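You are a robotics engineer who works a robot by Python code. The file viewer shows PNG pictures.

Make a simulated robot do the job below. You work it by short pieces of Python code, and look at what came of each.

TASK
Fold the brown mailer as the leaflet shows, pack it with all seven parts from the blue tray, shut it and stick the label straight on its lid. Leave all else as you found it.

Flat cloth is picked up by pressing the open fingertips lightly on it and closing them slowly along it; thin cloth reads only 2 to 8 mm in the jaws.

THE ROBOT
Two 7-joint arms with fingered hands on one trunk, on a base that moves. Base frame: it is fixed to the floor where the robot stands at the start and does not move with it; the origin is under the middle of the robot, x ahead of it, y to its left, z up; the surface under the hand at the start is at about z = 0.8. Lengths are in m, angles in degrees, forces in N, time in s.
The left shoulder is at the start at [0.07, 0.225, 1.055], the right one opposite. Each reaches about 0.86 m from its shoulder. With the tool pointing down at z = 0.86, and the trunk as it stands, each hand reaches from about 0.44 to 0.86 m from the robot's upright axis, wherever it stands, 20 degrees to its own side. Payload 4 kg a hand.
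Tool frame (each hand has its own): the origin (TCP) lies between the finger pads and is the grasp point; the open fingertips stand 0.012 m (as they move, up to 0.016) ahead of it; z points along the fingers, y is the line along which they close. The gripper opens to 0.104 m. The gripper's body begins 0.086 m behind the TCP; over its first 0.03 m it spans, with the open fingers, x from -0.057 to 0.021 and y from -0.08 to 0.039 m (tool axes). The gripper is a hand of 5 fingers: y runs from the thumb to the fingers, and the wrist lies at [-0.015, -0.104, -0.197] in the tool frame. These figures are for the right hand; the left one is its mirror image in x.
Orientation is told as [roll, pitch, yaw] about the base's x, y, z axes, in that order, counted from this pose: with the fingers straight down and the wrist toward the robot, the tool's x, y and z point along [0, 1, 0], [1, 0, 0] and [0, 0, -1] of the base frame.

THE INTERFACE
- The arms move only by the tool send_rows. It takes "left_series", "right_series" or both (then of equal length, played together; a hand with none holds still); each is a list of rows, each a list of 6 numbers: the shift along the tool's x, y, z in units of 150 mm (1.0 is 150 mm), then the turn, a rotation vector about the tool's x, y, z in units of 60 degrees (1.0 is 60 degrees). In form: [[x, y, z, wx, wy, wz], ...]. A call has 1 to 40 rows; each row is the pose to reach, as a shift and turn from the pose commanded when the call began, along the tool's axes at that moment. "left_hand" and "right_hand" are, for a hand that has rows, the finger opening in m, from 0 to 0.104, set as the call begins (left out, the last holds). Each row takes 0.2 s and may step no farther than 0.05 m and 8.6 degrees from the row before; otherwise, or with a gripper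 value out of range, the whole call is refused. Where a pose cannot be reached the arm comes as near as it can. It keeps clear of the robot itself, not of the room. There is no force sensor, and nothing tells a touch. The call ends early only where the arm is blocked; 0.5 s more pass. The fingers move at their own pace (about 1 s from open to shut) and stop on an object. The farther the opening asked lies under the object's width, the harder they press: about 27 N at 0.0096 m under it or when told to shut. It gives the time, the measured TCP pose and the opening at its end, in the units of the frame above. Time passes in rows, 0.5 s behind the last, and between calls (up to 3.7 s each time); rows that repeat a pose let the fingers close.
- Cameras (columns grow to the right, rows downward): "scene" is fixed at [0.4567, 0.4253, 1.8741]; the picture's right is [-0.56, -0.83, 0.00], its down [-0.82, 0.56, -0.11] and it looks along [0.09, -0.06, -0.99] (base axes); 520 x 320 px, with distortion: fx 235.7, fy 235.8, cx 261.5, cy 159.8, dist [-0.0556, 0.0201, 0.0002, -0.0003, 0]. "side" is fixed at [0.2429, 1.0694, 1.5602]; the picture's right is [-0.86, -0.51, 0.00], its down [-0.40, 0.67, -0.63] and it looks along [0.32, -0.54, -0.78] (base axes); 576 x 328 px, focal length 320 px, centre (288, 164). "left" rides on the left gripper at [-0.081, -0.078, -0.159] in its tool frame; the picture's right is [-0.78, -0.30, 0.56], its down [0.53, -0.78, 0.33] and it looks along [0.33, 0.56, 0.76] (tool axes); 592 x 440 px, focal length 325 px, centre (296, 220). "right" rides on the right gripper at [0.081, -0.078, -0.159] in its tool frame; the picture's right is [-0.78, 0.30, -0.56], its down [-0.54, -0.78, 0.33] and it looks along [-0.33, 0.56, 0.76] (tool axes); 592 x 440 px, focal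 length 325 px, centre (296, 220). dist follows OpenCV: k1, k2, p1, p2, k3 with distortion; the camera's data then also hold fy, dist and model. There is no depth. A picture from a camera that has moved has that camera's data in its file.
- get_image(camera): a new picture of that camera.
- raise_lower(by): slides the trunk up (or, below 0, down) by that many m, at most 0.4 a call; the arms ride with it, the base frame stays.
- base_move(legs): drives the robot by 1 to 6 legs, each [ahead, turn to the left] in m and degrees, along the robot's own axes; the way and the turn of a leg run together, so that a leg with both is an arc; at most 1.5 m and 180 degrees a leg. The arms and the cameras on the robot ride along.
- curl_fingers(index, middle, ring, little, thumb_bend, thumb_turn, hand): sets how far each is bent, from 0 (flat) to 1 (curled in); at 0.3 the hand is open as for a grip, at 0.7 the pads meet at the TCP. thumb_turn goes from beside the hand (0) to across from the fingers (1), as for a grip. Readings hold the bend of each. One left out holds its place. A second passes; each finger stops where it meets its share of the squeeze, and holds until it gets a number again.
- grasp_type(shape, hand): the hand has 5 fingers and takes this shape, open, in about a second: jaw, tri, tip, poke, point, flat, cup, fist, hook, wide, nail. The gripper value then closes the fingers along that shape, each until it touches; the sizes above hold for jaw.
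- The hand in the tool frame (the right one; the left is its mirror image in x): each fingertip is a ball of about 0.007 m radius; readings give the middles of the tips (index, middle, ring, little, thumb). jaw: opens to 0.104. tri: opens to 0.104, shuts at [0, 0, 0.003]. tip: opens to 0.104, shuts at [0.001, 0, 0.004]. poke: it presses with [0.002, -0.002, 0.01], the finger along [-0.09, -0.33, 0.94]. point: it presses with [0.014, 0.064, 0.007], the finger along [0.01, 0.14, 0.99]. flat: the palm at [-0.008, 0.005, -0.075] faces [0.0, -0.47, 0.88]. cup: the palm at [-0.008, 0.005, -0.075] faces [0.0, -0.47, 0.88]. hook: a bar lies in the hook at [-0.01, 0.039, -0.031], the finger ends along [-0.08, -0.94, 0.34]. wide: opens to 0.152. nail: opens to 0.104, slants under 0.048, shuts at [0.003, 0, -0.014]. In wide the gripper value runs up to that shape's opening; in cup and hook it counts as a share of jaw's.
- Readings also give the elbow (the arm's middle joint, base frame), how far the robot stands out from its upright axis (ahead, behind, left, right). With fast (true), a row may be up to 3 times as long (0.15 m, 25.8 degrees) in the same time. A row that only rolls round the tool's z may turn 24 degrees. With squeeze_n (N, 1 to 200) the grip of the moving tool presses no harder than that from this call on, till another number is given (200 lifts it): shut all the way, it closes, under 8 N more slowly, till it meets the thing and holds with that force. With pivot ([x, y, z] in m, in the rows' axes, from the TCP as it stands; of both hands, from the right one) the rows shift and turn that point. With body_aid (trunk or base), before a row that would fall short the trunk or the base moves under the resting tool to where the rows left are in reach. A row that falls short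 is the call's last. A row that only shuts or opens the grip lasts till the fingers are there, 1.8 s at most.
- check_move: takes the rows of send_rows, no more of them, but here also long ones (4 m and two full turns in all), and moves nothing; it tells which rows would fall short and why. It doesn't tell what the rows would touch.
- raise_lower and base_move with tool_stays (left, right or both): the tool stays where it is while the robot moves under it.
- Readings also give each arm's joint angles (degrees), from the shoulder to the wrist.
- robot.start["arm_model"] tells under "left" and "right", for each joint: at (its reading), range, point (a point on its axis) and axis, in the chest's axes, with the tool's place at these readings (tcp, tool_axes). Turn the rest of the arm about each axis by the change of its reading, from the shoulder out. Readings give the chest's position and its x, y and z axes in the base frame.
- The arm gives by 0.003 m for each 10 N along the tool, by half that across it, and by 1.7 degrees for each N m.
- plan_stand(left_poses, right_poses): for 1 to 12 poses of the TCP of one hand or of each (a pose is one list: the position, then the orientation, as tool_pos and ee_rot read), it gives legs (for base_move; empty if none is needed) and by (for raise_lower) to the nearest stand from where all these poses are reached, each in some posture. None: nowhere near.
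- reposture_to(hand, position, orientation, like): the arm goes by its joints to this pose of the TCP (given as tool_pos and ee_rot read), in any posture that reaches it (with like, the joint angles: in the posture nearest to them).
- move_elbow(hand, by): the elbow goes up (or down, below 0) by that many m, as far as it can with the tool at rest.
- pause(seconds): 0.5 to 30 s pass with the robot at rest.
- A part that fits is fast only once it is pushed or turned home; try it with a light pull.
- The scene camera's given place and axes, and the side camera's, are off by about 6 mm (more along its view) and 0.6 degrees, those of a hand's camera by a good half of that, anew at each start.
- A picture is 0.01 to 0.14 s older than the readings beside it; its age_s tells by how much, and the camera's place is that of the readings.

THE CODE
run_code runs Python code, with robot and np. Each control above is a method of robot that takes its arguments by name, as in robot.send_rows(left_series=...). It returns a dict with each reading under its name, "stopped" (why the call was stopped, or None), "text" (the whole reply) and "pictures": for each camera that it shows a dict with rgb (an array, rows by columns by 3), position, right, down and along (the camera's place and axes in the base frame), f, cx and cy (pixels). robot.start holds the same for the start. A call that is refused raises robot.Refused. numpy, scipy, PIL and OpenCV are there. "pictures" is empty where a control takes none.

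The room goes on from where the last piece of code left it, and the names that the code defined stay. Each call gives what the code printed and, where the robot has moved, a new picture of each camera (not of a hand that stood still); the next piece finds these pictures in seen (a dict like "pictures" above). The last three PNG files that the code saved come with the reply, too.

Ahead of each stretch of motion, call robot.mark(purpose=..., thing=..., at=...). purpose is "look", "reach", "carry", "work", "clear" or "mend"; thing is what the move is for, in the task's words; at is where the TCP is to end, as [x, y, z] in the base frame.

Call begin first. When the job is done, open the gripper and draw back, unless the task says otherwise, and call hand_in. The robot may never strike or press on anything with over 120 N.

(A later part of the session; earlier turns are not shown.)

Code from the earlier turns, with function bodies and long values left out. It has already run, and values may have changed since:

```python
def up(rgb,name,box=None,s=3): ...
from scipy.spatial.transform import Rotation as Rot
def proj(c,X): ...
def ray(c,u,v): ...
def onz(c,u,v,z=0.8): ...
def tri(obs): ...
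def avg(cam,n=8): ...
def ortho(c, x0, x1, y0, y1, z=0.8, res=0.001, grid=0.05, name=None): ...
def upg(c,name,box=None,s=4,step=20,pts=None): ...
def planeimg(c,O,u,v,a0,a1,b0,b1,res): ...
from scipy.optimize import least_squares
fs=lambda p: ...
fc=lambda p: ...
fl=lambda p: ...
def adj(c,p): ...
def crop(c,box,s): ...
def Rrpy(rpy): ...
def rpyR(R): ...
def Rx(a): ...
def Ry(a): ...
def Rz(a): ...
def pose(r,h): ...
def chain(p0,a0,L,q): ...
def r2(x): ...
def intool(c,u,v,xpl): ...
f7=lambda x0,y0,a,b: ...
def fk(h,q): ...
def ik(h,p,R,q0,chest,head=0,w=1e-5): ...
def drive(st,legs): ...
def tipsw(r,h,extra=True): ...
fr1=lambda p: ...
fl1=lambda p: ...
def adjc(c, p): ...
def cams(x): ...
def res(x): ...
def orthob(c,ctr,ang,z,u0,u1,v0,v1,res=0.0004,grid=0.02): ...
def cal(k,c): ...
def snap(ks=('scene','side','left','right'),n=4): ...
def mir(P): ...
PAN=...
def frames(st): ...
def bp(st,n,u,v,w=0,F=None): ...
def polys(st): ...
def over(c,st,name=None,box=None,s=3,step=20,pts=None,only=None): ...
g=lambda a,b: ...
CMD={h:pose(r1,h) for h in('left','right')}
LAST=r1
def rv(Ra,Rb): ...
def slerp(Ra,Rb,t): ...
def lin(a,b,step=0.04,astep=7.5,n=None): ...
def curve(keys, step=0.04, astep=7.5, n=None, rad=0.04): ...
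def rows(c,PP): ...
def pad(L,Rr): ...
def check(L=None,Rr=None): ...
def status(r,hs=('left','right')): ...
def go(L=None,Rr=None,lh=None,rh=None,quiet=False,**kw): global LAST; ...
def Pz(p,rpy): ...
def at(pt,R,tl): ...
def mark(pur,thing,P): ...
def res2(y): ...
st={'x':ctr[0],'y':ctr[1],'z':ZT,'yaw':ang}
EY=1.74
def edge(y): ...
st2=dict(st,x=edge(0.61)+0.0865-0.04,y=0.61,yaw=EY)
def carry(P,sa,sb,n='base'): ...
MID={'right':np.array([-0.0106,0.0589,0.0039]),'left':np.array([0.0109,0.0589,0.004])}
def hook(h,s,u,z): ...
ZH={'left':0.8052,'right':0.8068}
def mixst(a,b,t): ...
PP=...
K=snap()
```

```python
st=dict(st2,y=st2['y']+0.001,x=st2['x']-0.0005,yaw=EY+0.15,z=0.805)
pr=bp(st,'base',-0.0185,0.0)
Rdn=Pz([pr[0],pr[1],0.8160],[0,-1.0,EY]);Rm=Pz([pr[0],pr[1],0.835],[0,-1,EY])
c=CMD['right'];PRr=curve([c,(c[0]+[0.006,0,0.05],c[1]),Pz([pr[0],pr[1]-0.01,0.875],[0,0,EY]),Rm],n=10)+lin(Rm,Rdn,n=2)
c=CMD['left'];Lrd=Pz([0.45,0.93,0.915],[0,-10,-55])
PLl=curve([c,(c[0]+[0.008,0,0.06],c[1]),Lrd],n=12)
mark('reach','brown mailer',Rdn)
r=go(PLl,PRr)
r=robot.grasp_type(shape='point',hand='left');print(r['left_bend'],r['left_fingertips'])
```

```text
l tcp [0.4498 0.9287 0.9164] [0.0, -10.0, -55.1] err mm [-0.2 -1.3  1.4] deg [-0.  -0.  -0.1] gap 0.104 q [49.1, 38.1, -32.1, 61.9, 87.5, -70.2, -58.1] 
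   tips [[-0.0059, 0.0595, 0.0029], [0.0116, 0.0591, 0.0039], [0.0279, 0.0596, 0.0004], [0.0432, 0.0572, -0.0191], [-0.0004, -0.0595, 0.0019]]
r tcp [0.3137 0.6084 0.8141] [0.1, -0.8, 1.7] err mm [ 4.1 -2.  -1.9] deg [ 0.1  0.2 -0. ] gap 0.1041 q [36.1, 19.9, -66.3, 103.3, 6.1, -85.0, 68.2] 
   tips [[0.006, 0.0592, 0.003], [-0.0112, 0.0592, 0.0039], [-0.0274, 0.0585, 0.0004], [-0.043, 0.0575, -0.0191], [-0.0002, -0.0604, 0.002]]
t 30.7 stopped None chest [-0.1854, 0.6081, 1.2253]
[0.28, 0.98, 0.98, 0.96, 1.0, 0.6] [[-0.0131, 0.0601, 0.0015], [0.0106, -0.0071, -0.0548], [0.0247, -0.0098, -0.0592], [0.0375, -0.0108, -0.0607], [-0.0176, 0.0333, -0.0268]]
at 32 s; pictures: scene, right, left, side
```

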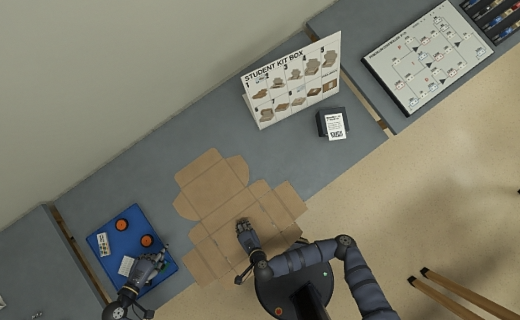

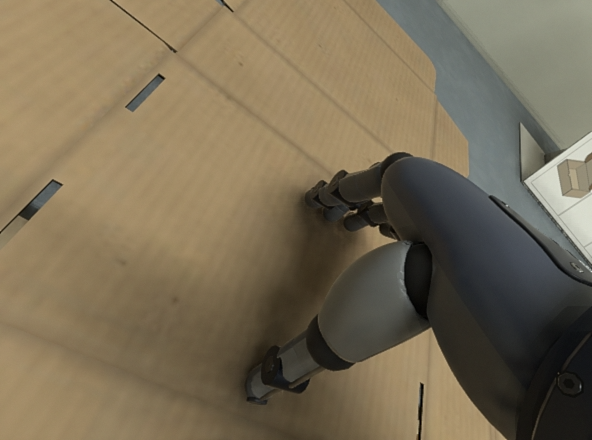

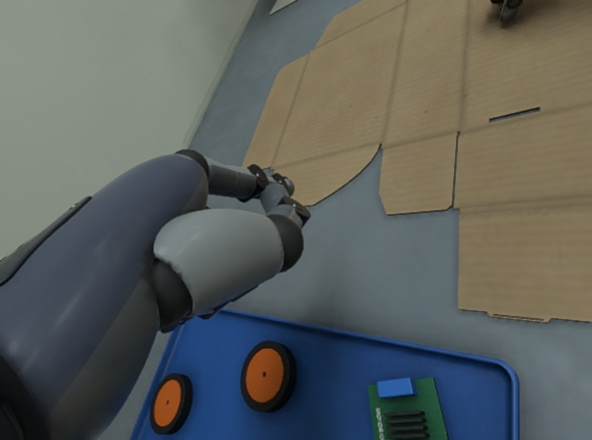

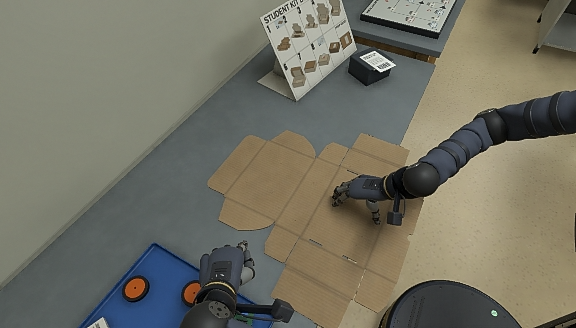

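```python
CMD['right']=(CMD['right'][0]+[0.0027,-0.001,-0.0012],CMD['right'][1]);CMD['left']=(CMD['left'][0]+[-0.0005,-0.001,0.0011],CMD['left'][1])
mark('reach','mailer lid',CMD['left'])
r=robot.curl_fingers(index=0.0,hand='left');print(r['left_bend'],r['left_fingertips'])
IDX={'left':np.array(r['left_fingertips'][0])};IDX['right']=IDX['left']*[-1,1,1]
ZTAB=0.803
pv=np.array([edge(0.61)+0.001,0.61,ZTAB]);axv=Rz(EY)@[0,-1,0]
def rotabout(P,pv,ax,a):
    D=Rot.from_rotvec(np.radians(a)*np.asarray(ax,float)).as_matrix();return (pv+D@(P[0]-pv),D@P[1])
R00=CMD['right']
def tiltpose(a,press=0.0015): return rotabout((R00[0]+[0,0,-press],R00[1]),pv,axv,a)
def tiltst(s,a):
    c_,_=rotabout((np.array([s['x'],s['y'],s['z']]),np.eye(3)),pv,axv,a);return dict(s,x=c_[0],y=c_[1],z=c_[2],tilt=a)
PRr=[tiltpose(a) for a in(1.5,5,9,13,17,20,22)]
check(None,PRr)
mark('work','brown mailer',PRr[-1])
r=go(None,PRr)
K=snap();s_=tiltst(st,22);over(K['side'],s_,'a.png',(170,90,460,328),5);over(K['left'],s_,'b.png',None,2.5);over(K['right'],s_,'c.png',None,2.5);
```

```text
[0.19, 1.0, 1.0, 0.99, 1.0, 0.87] [[-0.0102, 0.0731, -0.0045], [0.0101, -0.008, -0.058], [0.0252, -0.0099, -0.0626], [0.0369, -0.0096, -0.0658], [-0.0179, 0.0308, -0.0269]]
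7 rows: every row is in reach
right fingertips at the last pose, as now bent (base frame): [[0.36, 0.618, 0.845], [0.361, 0.601, 0.844], [0.36, 0.584, 0.847], [0.352, 0.568, 0.864], [0.251, 0.608, 0.799]]
l tcp [0.4496 0.9285 0.9169] [-0.1, -10.0, -55.0] err mm [ 0.1 -0.5  0.8] deg [-0.1  0.1 -0. ] gap 0.0503 q [49.2, 38.2, -32.1, 62.1, 87.4, -70.3, -57.8] 
   tips [[-0.0118, 0.0965, -0.0249], [0.0101, -0.008, -0.058], [0.0252, -0.0099, -0.0626], [0.0369, -0.0096, -0.0658], [-0.0179, 0.0308, -0.0269]]
r tcp [0.3053 0.6107 0.8274] [0.1, -22.6, 2.2] err mm [-1.   1.5  3.9] deg [0.1 0.4 0.5] gap 0.0972 q [30.8, 22.9, -75.3, 109.3, -22.7, -81.6, 79.7] 
   tips [[0.006, 0.0592, 0.003], [-0.0112, 0.0592, 0.0039], [-0.0274, 0.0585, 0.0004], [-0.043, 0.0575, -0.0191], [-0.0011, -0.0597, 0.0006]]
t 35.5 stopped None chest [-0.1848, 0.6067, 1.224]
at 36 s; pictures: scene, right, left, side, a.png, b.png, c.png
```

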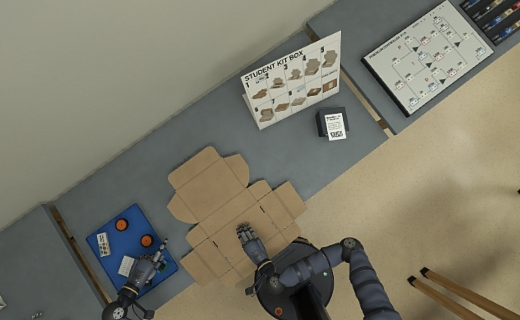

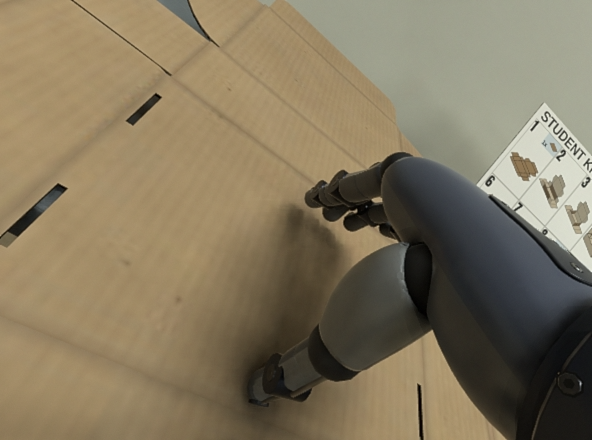

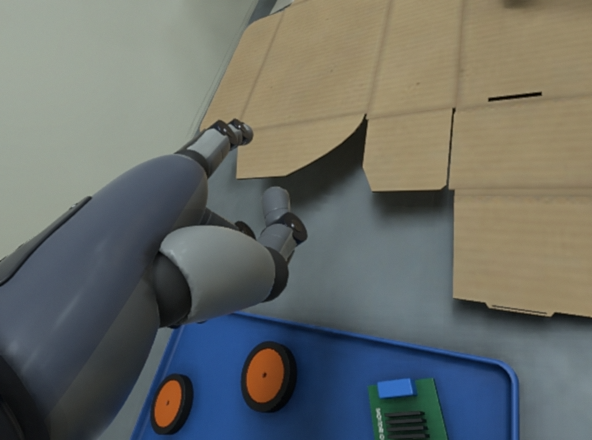

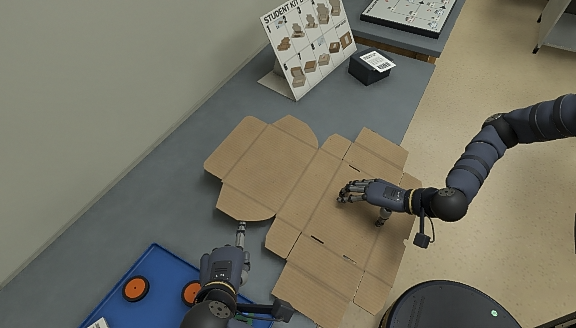

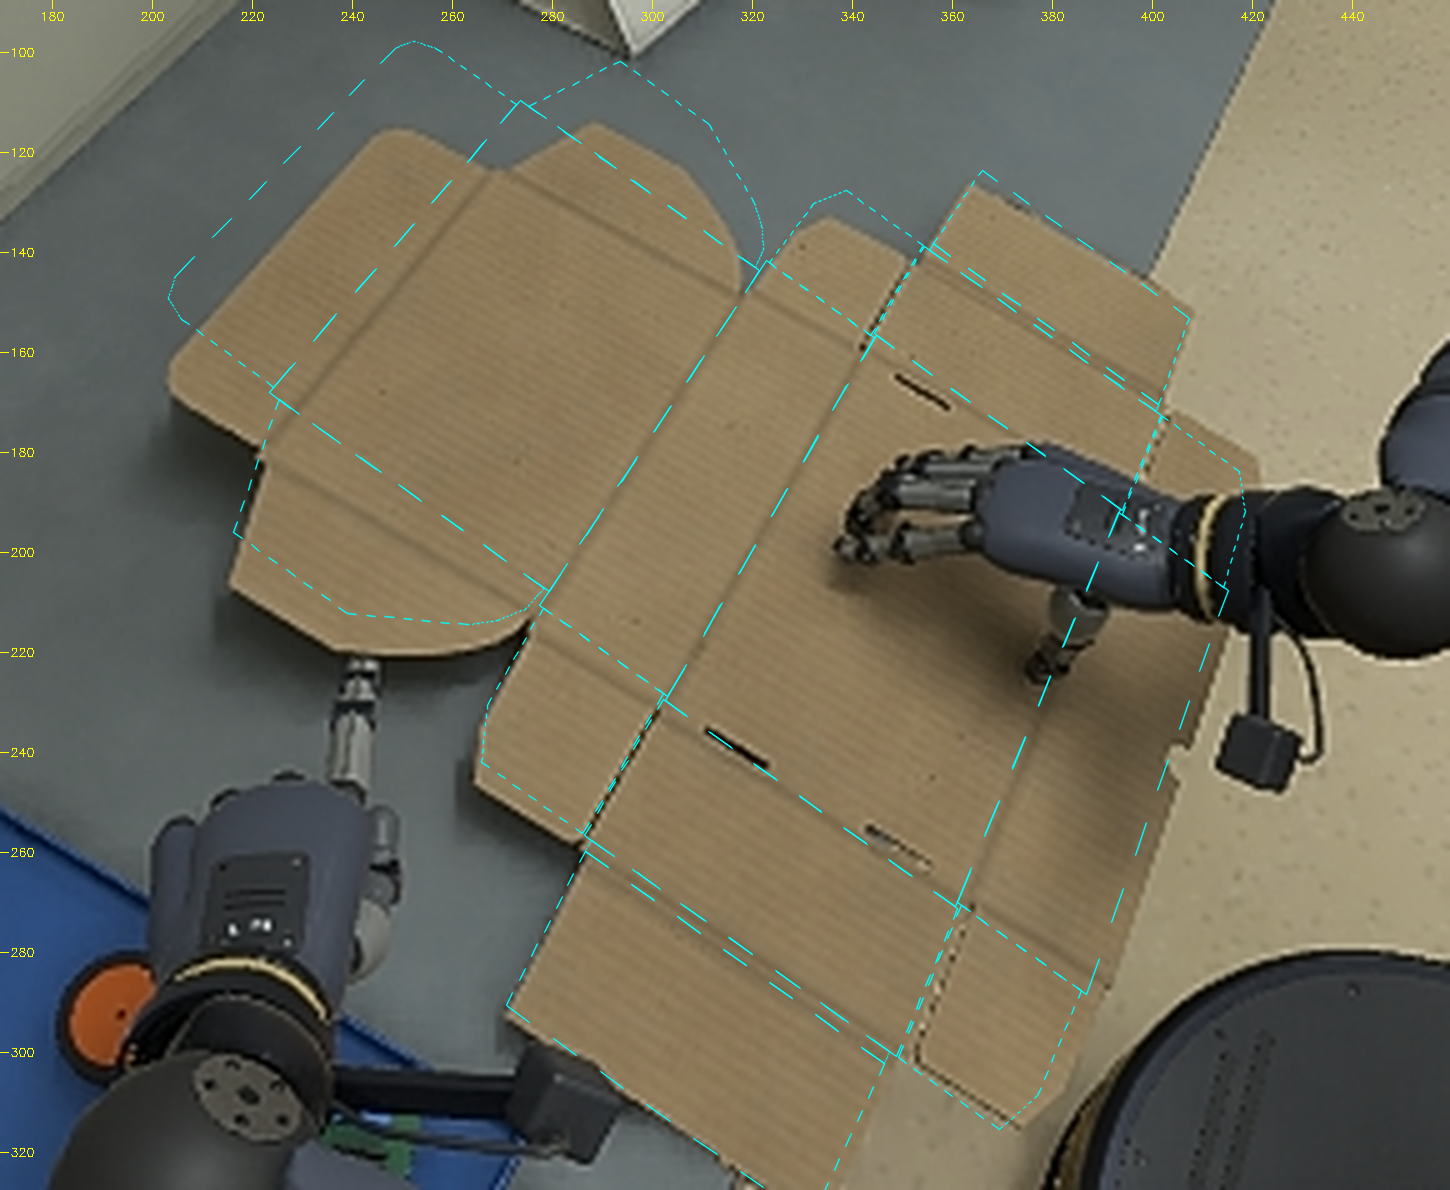

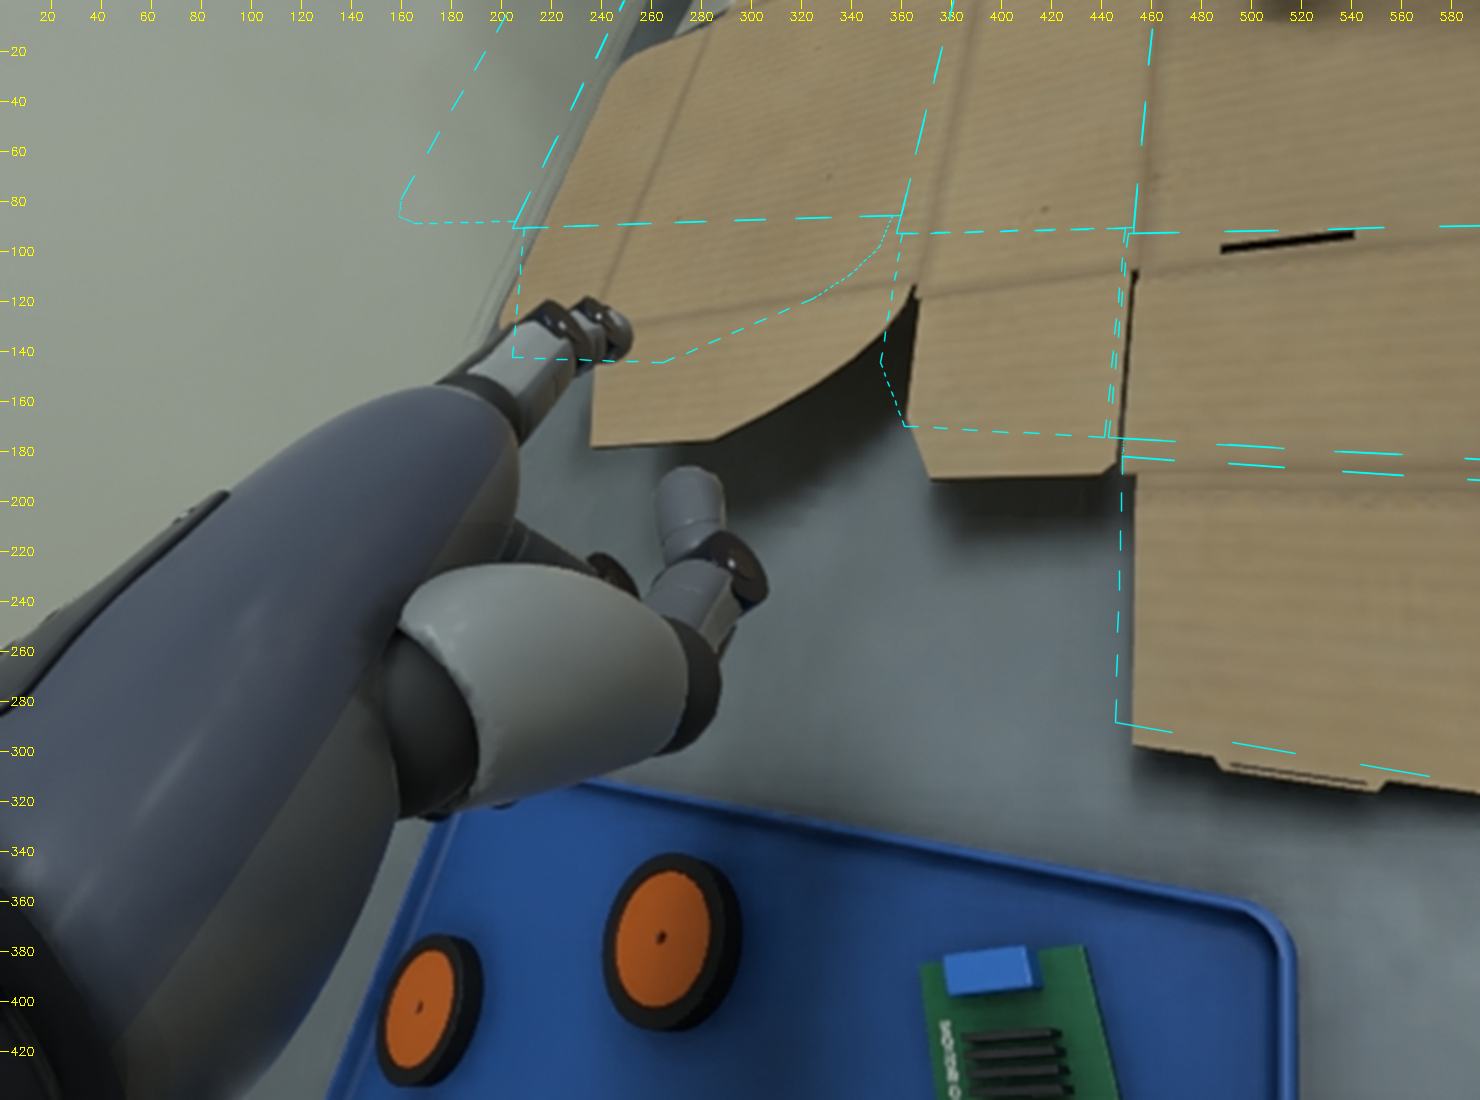

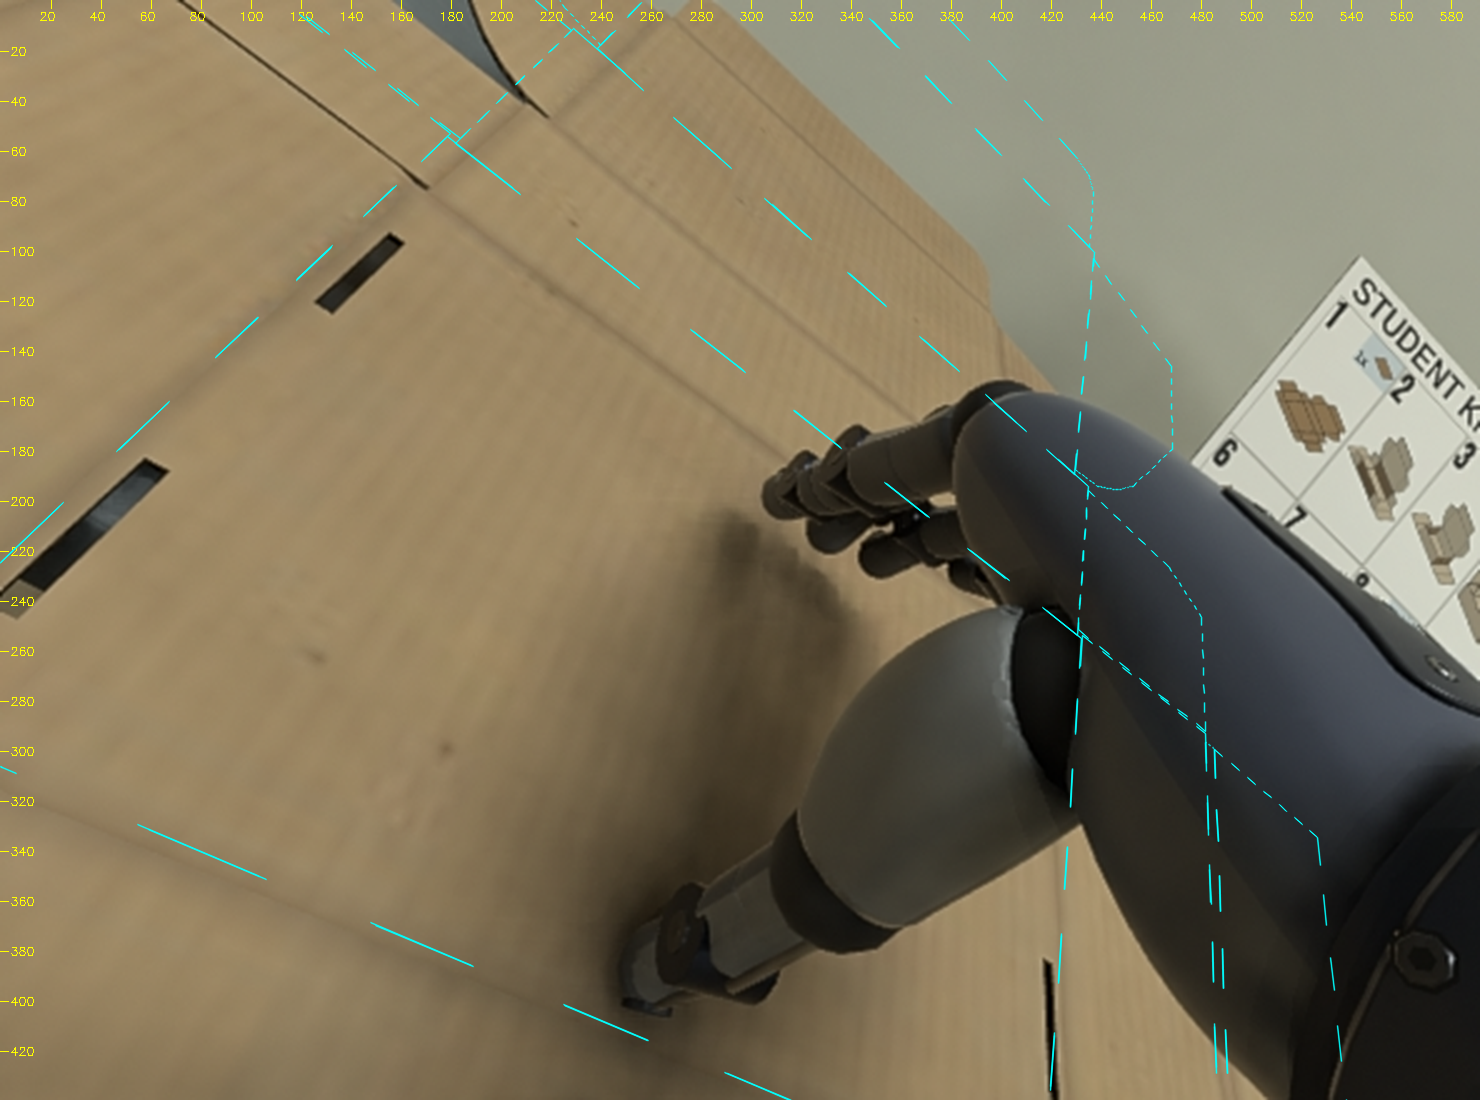

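```python
IDX={'left':np.array([-0.0118,0.0965,-0.0249])};IDX['right']=IDX['left']*[-1,1,1]
def px(box,s): return lambda a,b:np.array([box[0]+a/s-0.5,box[1]+b/s-0.5])
def fit(s0,free,obs,K,verbose=True):
    ks=list(free)
    def mk(v): 
        s=dict(s0)
        for k,a in zip(ks,v): s[k]=s0.get(k,0)+a*free[k]
        return s
    def f(v):
        s=mk(v);F=frames(s);r=[]
        for cam,n,u,w,uv in obs: r+=list((proj(K[cam],bp(s,n,u,w,0,F))-uv)/(0.7 if cam in('side','scene') else 2.0))
        return np.r_[r,v]
    o=least_squares(f,np.zeros(len(ks)),loss='soft_l1',diff_step=None);s=mk(o.x)
    if verbose: print({k:round(float(s[k]),4 if k in 'xyz' else 1) for k in ks},'res',np.linalg.norm(o.fun[:-len(ks)].reshape(-1,2),axis=1).round(1))
    return s
g=px((170,90),5);h_=px((0,0),2.5)
ob=[('side','dustL',0.301,0.19,g(229,583)),('side','dustR',0.301,-0.19,g(594,123)),('side','base',0.0885,0.131,g(660,709)),('side','innL',0.0805,0.293,g(505,1016)),('side','innR',0.0805,-0.293,g(972,184)),('side','innR',-0.0805,-0.293,g(1195,313)),('side','base',-0.0885,0.131,g(972,905)),
('left','dustL',0.301,0.19,h_(590,447)),('left','dustL',0.236,0.19,h_(716,439)),('left','base',0.0885,0.131,h_(1135,272)),('left','innL',0.0805,0.293,h_(1132,744)),('left','ebL',0.146,0.211,h_(930,479)),('right','base',0.0885,0.131,h_(428,188)),('right','base',0.046,0.127,h_(360,273))]
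s1=fit(tiltst(st,15),{'x':0.01,'y':0.01,'z':0.005,'yaw':2,'tilt':10,'back':10,'lid':10},ob,K)
for u_,v_ in[(0.236,0.19),(0.301,0.19),(0.21,0.174),(0.245,0.14),(0.187,0.16)]: print(u_,v_,bp(s1,'dustL',u_,v_).round(4))
print(bp(s1,'ebL',0.146,0.211),bp(s1,'innL',0.08,0.293))
# straight index: joints from the side picture
p,R=pose(LAST,'left');
def intool2(c,uv,P,ax,val):
    o_,d=ray(c,*uv);o_=P[1].T@(o_-P[0]);d=P[1].T@d;return o_+d*(val-o_[ax])/d[ax]
for n,q,xp in[('tip',(617,332),-0.012),('DIP',(598,316),-0.019),('PIP',(556,322),-0.021),('MCP',(490,410),-0.012)]: print(n,intool2(K['left'],h_(*q),(p,R),0,xp).round(4))
```

```text
{'x': 0.3235, 'y': 0.6107, 'z': 0.8157, 'yaw': 2.3, 'tilt': 14.0, 'back': -3.3, 'lid': 1.5} res [0.7 0.5 0.9 0.3 1.  0.2 0.2 0.8 0.5 0.3 0.3 0.3 0.1 0.8]
0.236 0.19 [0.5462 0.8097 0.866 ]
0.301 0.19 [0.6097 0.8123 0.8796]
0.21 0.174 [0.5215 0.7927 0.8605]
0.245 0.14 [0.557  0.7601 0.8678]
0.187 0.16 [0.4995 0.7778 0.8557]
[0.45737323 0.82719732 0.84752316] [0.38937227 0.90655046 0.83496714]
tip [-0.012   0.1033 -0.021 ]
DIP [-0.019   0.0854 -0.0412]
PIP [-0.021   0.0626 -0.0625]
MCP [-0.012   0.0349 -0.0765]
at 36 s; pictures: none, as the robot has not moved
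```

```python
def caps(shape):
    C=[('palm',(0.0,-0.045,-0.125),(0.006,0.018,-0.085),0.02),('palm',(-0.015,-0.045,-0.125),(-0.015,0.018,-0.087),0.022),('palm',(-0.03,-0.045,-0.125),(-0.042,0.008,-0.088),0.018),
       ('wrist',(-0.015,-0.056,-0.134),(-0.015,-0.09,-0.178),0.04),('wrist',(-0.015,-0.104,-0.197),(-0.015,-0.104,-0.198),0.052),('cam',(0.086,-0.086,-0.170),(0.086,-0.086,-0.171),0.026),('cam',(0.086,-0.086,-0.17),(0,-0.07,-0.15),0.01)]
    def ch(n,P,rs): 
        for i in range(len(P)-1): C.append((n,P[i],P[i+1],rs[i]))
    if shape=='idx':
        ch('index',[(0.011,0.026,-0.08),(0.0115,0.065,-0.050),(0.0118,0.0965,-0.0249)],[0.0095,0.0075])
        ch('fist',[(-0.011,0.026,-0.08),(-0.011,0.029,-0.028),(-0.011,-0.005,-0.024)],[0.011,0.01])
        ch('fist',[(-0.032,0.022,-0.083),(-0.028,0.022,-0.03),(-0.026,-0.008,-0.028)],[0.01,0.01])
        ch('fist',[(-0.048,0.012,-0.085),(-0.043,0.015,-0.04)],[0.01])
        ch('thumb',[(0.005,-0.0235,-0.086),(0.014,-0.016,-0.04),(0.018,0.01,-0.022),(0.018,0.031,-0.027)],[0.016,0.01,0.009])
    else:
        t=1-shape/0.104;bz=np.array([0,0,0.016*t*(1-t)])
        m=lambda a,b,k=0:np.array(a)*(1-t)+np.array(b)*t+k*bz
        ch('index',[(0.011,0.026,-0.08),m((0.009,0.046,-0.036),(0.009,0.022,-0.032),.4),m((0.007,0.055,-0.013),(0.007,0.013,-0.01),.8),m((0.006,0.059,0.003),(0.006,0.007,0.004),1)],[0.0095,0.008,0.007])
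        ch('middle',[(-0.011,0.026,-0.08),m((-0.011,0.063,-0.042),(-0.011,0.033,-0.030),.4),m((-0.011,0.065,-0.012),(-0.011,0.019,-0.006),.8),m((-0.011,0.059,0.004),(-0.011,0.007,0.004),1)],[0.0095,0.008,0.007])
        ch('ring',[(-0.034,0.022,-0.083),m((-0.031,0.06,-0.046),(-0.031,0.033,-0.034),.4),m((-0.029,0.064,-0.016),(-0.029,0.02,-0.009),.8),m((-0.028,0.06,0),(-0.027,0.008,0),1)],[0.0095,0.008,0.007])
        ch('little',[(-0.049,0.012,-0.085),m((-0.046,0.045,-0.055),(-0.046,0.022,-0.043),.4),m((-0.043,0.057,-0.019),(-0.042,0.01,-0.012),1)],[0.009,0.0075])
        ch('thumb',[(0,-0.0235,-0.086),m((0,-0.042,-0.048),(0,-0.03,-0.042),.3),m((0,-0.052,-0.017),(0,-0.022,-0.014),.7),m((0,-0.06,0.002),(0,-0.008,0.003),1)],[0.016,0.01,0.008])
    return C
def balls(h,P,shape):
    N=[];X=[];Rd=[];m=np.array([1 if h=='right' else -1,1,1])
    for n,a,b,r_ in caps(shape):
        a=np.array(a)*m;b=np.array(b)*m;k=max(2,int(np.linalg.norm(b-a)/0.005)+1)
        for t in np.linspace(0,1,k): N.append(n);X.append(a+(b-a)*t);Rd.append(r_)
    return np.array(N),np.array(X)@P[1].T+P[0],np.array(Rd)
def pdist(X,Fr,poly):
    L=(X-Fr[1])@Fr[0];P=np.array(poly);q=L[:,:2];d=np.full(len(q),9.);ins=np.zeros(len(q),bool)
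    for i in range(len(P)):
        a,b=P[i],P[(i+1)%len(P)];e=b-a;t=np.clip((q-a)@e/(e@e),0,1);d=np.minimum(d,np.linalg.norm(q-a-t[:,None]*e,axis=1))
        if e[1]!=0: ins^=((a[1]>q[:,1])!=(b[1]>q[:,1]))&(q[:,0]<a[0]+(q[:,1]-a[1])*e[0]/e[1])
    return np.hypot(np.where(ins,0,d),L[:,2]+0.001)-0.001,L
OBST={'tray':([0.355,0.928,0.8],[0.715,1.215,0.826]),'wheel':([0.515,0.955,0.8],[0.575,1.015,0.832]),'driver':([0.39,0.955,0.8],[0.45,1.02,0.845])}
def clear(h,P,shape,s,thr=0.012,other=None):
    N,X,Rd=balls(h,P,shape);F=frames(s);O=[]
    for n in PAN:
        d,L=pdist(X,F[n],PAN[n][3]);d=d-Rd
        for part in dict.fromkeys(N):
            k=np.where(N==part)[0];i=k[np.argmin(d[k])]
            if d[i]<thr: O.append('%s-%s%s %.0f'%(part,n,'+' if L[i,2]>0 else '-',d[i]*1000))
    d=np.hypot(np.maximum(edge(X[:,1])-X[:,0],0),np.maximum(X[:,2]-ZTAB,0))-Rd;i=d.argmin()
    if d[i]<thr: O.append('%s-TABLE %.0f'%(N[i],d[i]*1000))
    for n,(a,b) in OBST.items():
        d=np.linalg.norm(np.maximum(np.maximum(a-X,X-b),0),axis=1)-Rd;i=d.argmin()
        if d[i]<thr: O.append('%s-%s %.0f'%(N[i],n.upper(),d[i]*1000))
    if other:
        N2,X2,R2=balls(*other);D=np.linalg.norm(X[:,None]-X2[None],axis=2)-Rd[:,None]-R2[None];i,j=np.unravel_index(D.argmin(),D.shape)
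        if D[i,j]<0.03: O.append('%s-OTHER.%s %.0f'%(N[i],N2[j],D[i,j]*1000))
    return ', '.join(O)
FD=np.array([0,0.785,0.62])
def idxpt(h,s): return IDX[h]-s*FD
RA=Rrpy([0,-8,-47])
keysL=[CMD['left'],at([0.515,0.838,0.875],RA,IDX['left']),at([0.535,0.808,0.849],RA,IDX['left']),at([0.553,0.787,0.849],Rrpy([0,-11,-46]),IDX['left'])]
PL1_=curve(keysL,step=0.018,rad=0.015)
for P in PL1_: print((P[0]+P[1]@IDX['left']).round(3),clear('left',P,'idx',s1))
def lidpose(s,th):
    yaw=np.interp(th,[10,40,70,95,130],[-46,-55,-72,-84,-86]);pit=np.interp(th,[10,30,70,110],[-14,-16,-12,-8])
    return at(bp(dict(s,back=th),'dustL',0.228,0.183,-0.011),Rrpy([0,pit,yaw]),idxpt('left',0.036))
Rh=at(np.r_[bp(st,'base',0.02,-0.011)[:2],0.8085],Rrpy([0,2.5,EY]),MID['right'])
for th in(24,32,45,60,75,90,105,115,122):
    P=lidpose(st,th);s_=dict(st,back=th)
    q,e,_=ik('left',*P,np.array(LAST['left_joint angles']),np.array(LAST['chest position']),3.2)
    print(th,q.round(0),round(e,3),clear('left',P,'idx',s_,other=('right',Rh,0.104)),'| R:',clear('right',Rh,0.104,s_,0.02))
check(PL1_+[lidpose(st,th) for th in range(24,125,7)])
```

```text
[0.497 0.846 0.94 ] 
[0.502 0.844 0.923] 
[0.507 0.841 0.905] 
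[0.511 0.839 0.888] 
[0.518 0.834 0.873] 
[0.525 0.823 0.862] 
[0.533 0.811 0.853] index-dustL- 5, fist-TRAY 11
[0.543 0.799 0.849] index-dustL- 0
[0.553 0.787 0.849] index-dustL- -6
24 [ 56.  15. -30.  20.  90. -55. -85.] 0.0 index-dustL- -3, fist-TABLE -2 | R: index-base+ -3, middle-base+ -4, ring-base+ 0, little-base+ 19, thumb-base+ 8, thumb-front+ 3, middle-TABLE -2
32 [ 54.  18. -31.  28.  89. -57. -80.] 0.0 index-dustL- -3 | R: index-base+ -3, middle-base+ -4, ring-base+ 0, little-base+ 19, thumb-base+ 8, thumb-front+ 3, middle-TABLE -2
45 [ 53.  21. -33.  37.  88. -63. -76.] 0.0 index-dustL- -4 | R: index-base+ -3, middle-base+ -4, ring-base+ 0, little-base+ 19, thumb-base+ 8, thumb-front+ 3, middle-TABLE -2
60 [ 54.  24. -34.  41.  89. -72. -78.] 0.0 index-dustL- -4 | R: index-base+ -3, middle-base+ -4, ring-base+ 0, little-base+ 19, thumb-base+ 8, thumb-front+ 3, middle-TABLE -2
75 [ 54.  27. -35.  46.  90. -79. -79.] 0.0 index-dustL- -3 | R: index-base+ -3, middle-base+ -4, ring-base+ 0, little-base+ 19, thumb-base+ 8, thumb-front+ 3, middle-TABLE -2
90 [ 53.  29. -36.  53.  91. -84. -79.] 0.0 index-dustL- -1 | R: index-base+ -3, middle-base+ -4, ring-base+ 0, little-base+ 19, thumb-base+ 8, thumb-front+ 3, middle-TABLE -2
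105 [ 48.  34. -37.  64.  93. -84. -76.] 0.0 index-dustL- -1 | R: index-base+ -3, middle-base+ -4, ring-base+ 0, little-base+ 19, thumb-base+ 8, thumb-front+ 3, middle-TABLE -2
115 [ 45.  37. -37.  71.  93. -83. -74.] 0.0 index-dustL- -5 | R: index-base+ -3, middle-base+ -4, ring-base+ 0, little-base+ 19, thumb-base+ 8, thumb-front+ 3, middle-TABLE -2
122 [ 42.  39. -36.  75.  94. -82. -74.] 0.0 index-dustL- -7 | R: index-base+ -3, middle-base+ -4, ring-base+ 0, little-base+ 19, thumb-base+ 8, thumb-front+ 3, middle-back+ 16, ring-back+ 16, palm-lid+ 15, middle-lid+ 16, ring-lid+ 16, middle-TABLE -2
24 rows: every row is in reach
left fingertips at the last pose, as now bent (base frame): [[0.345, 0.764, 0.912], [0.358, 0.873, 0.929], [0.373, 0.877, 0.934], [0.385, 0.878, 0.938], [0.334, 0.828, 0.905]]
at 36 s; pictures: scene, side
```

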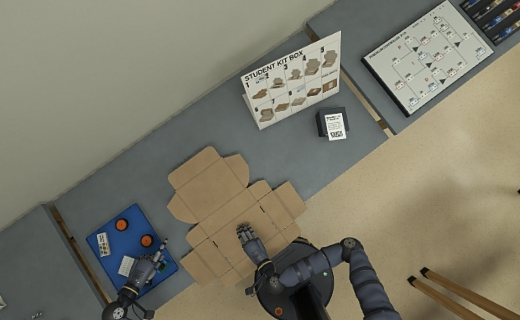

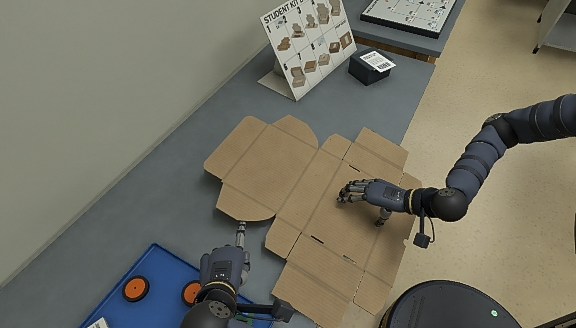

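```python
mark('reach','mailer lid',PL1_[-1])
r=go(PL1_,None,quiet=True)
PLl=lin(CMD['left'],lidpose(st,36),n=7)+[lidpose(st,a) for a in(38,41,45)]
PRr=[tiltpose(a,p_) for a,p_ in((20,0.001),(16,0.0005),(12,0),(8,0),(4,0),(1,0),(-1.5,0))]
PRr+=lin(PRr[-1],Rh,n=3)
mark('work','mailer back wall',PLl[-1])
r=go(PLl,PRr)
K=snap();s_=dict(st,back=45);over(K['side'],s_,'a.png',(170,90,460,328),5);over(K['left'],s_,'b.png',None,2.5);over(K['right'],s_,'c.png',None,2.5);
```

```text
l tcp [0.4961 0.8513 0.8348] [0.3, -14.5, -57.9] err mm [-1.3 -1.2  0.3] deg [ 0.2 -0.2  0. ] gap 0.0523 q [52.2, 21.2, -30.9, 37.6, 86.6, -63.3, -76.0] 
   tips [[-0.0123, 0.098, -0.0258], [0.0101, -0.008, -0.058], [0.0252, -0.0099, -0.0626], [0.0369, -0.0096, -0.0658], [-0.0179, 0.0308, -0.0269]]
r tcp [0.2899 0.6096 0.8166] [0.2, 2.0, 1.8] err mm [0.4 0.1 1.6] deg [ 0.2 -0.5  0.1] gap 0.0984 q [35.9, 20.3, -67.0, 106.4, 8.4, -88.5, 69.1] 
   tips [[0.006, 0.0592, 0.003], [-0.0108, 0.0602, 0.0028], [-0.0274, 0.0585, 0.0004], [-0.043, 0.0575, -0.0191], [0.0006, -0.0594, 0.0008]]
t 40.5 stopped None chest [-0.1836, 0.6084, 1.2253]
at 41 s; pictures: scene, right, left, side, a.png, b.png, c.png
```

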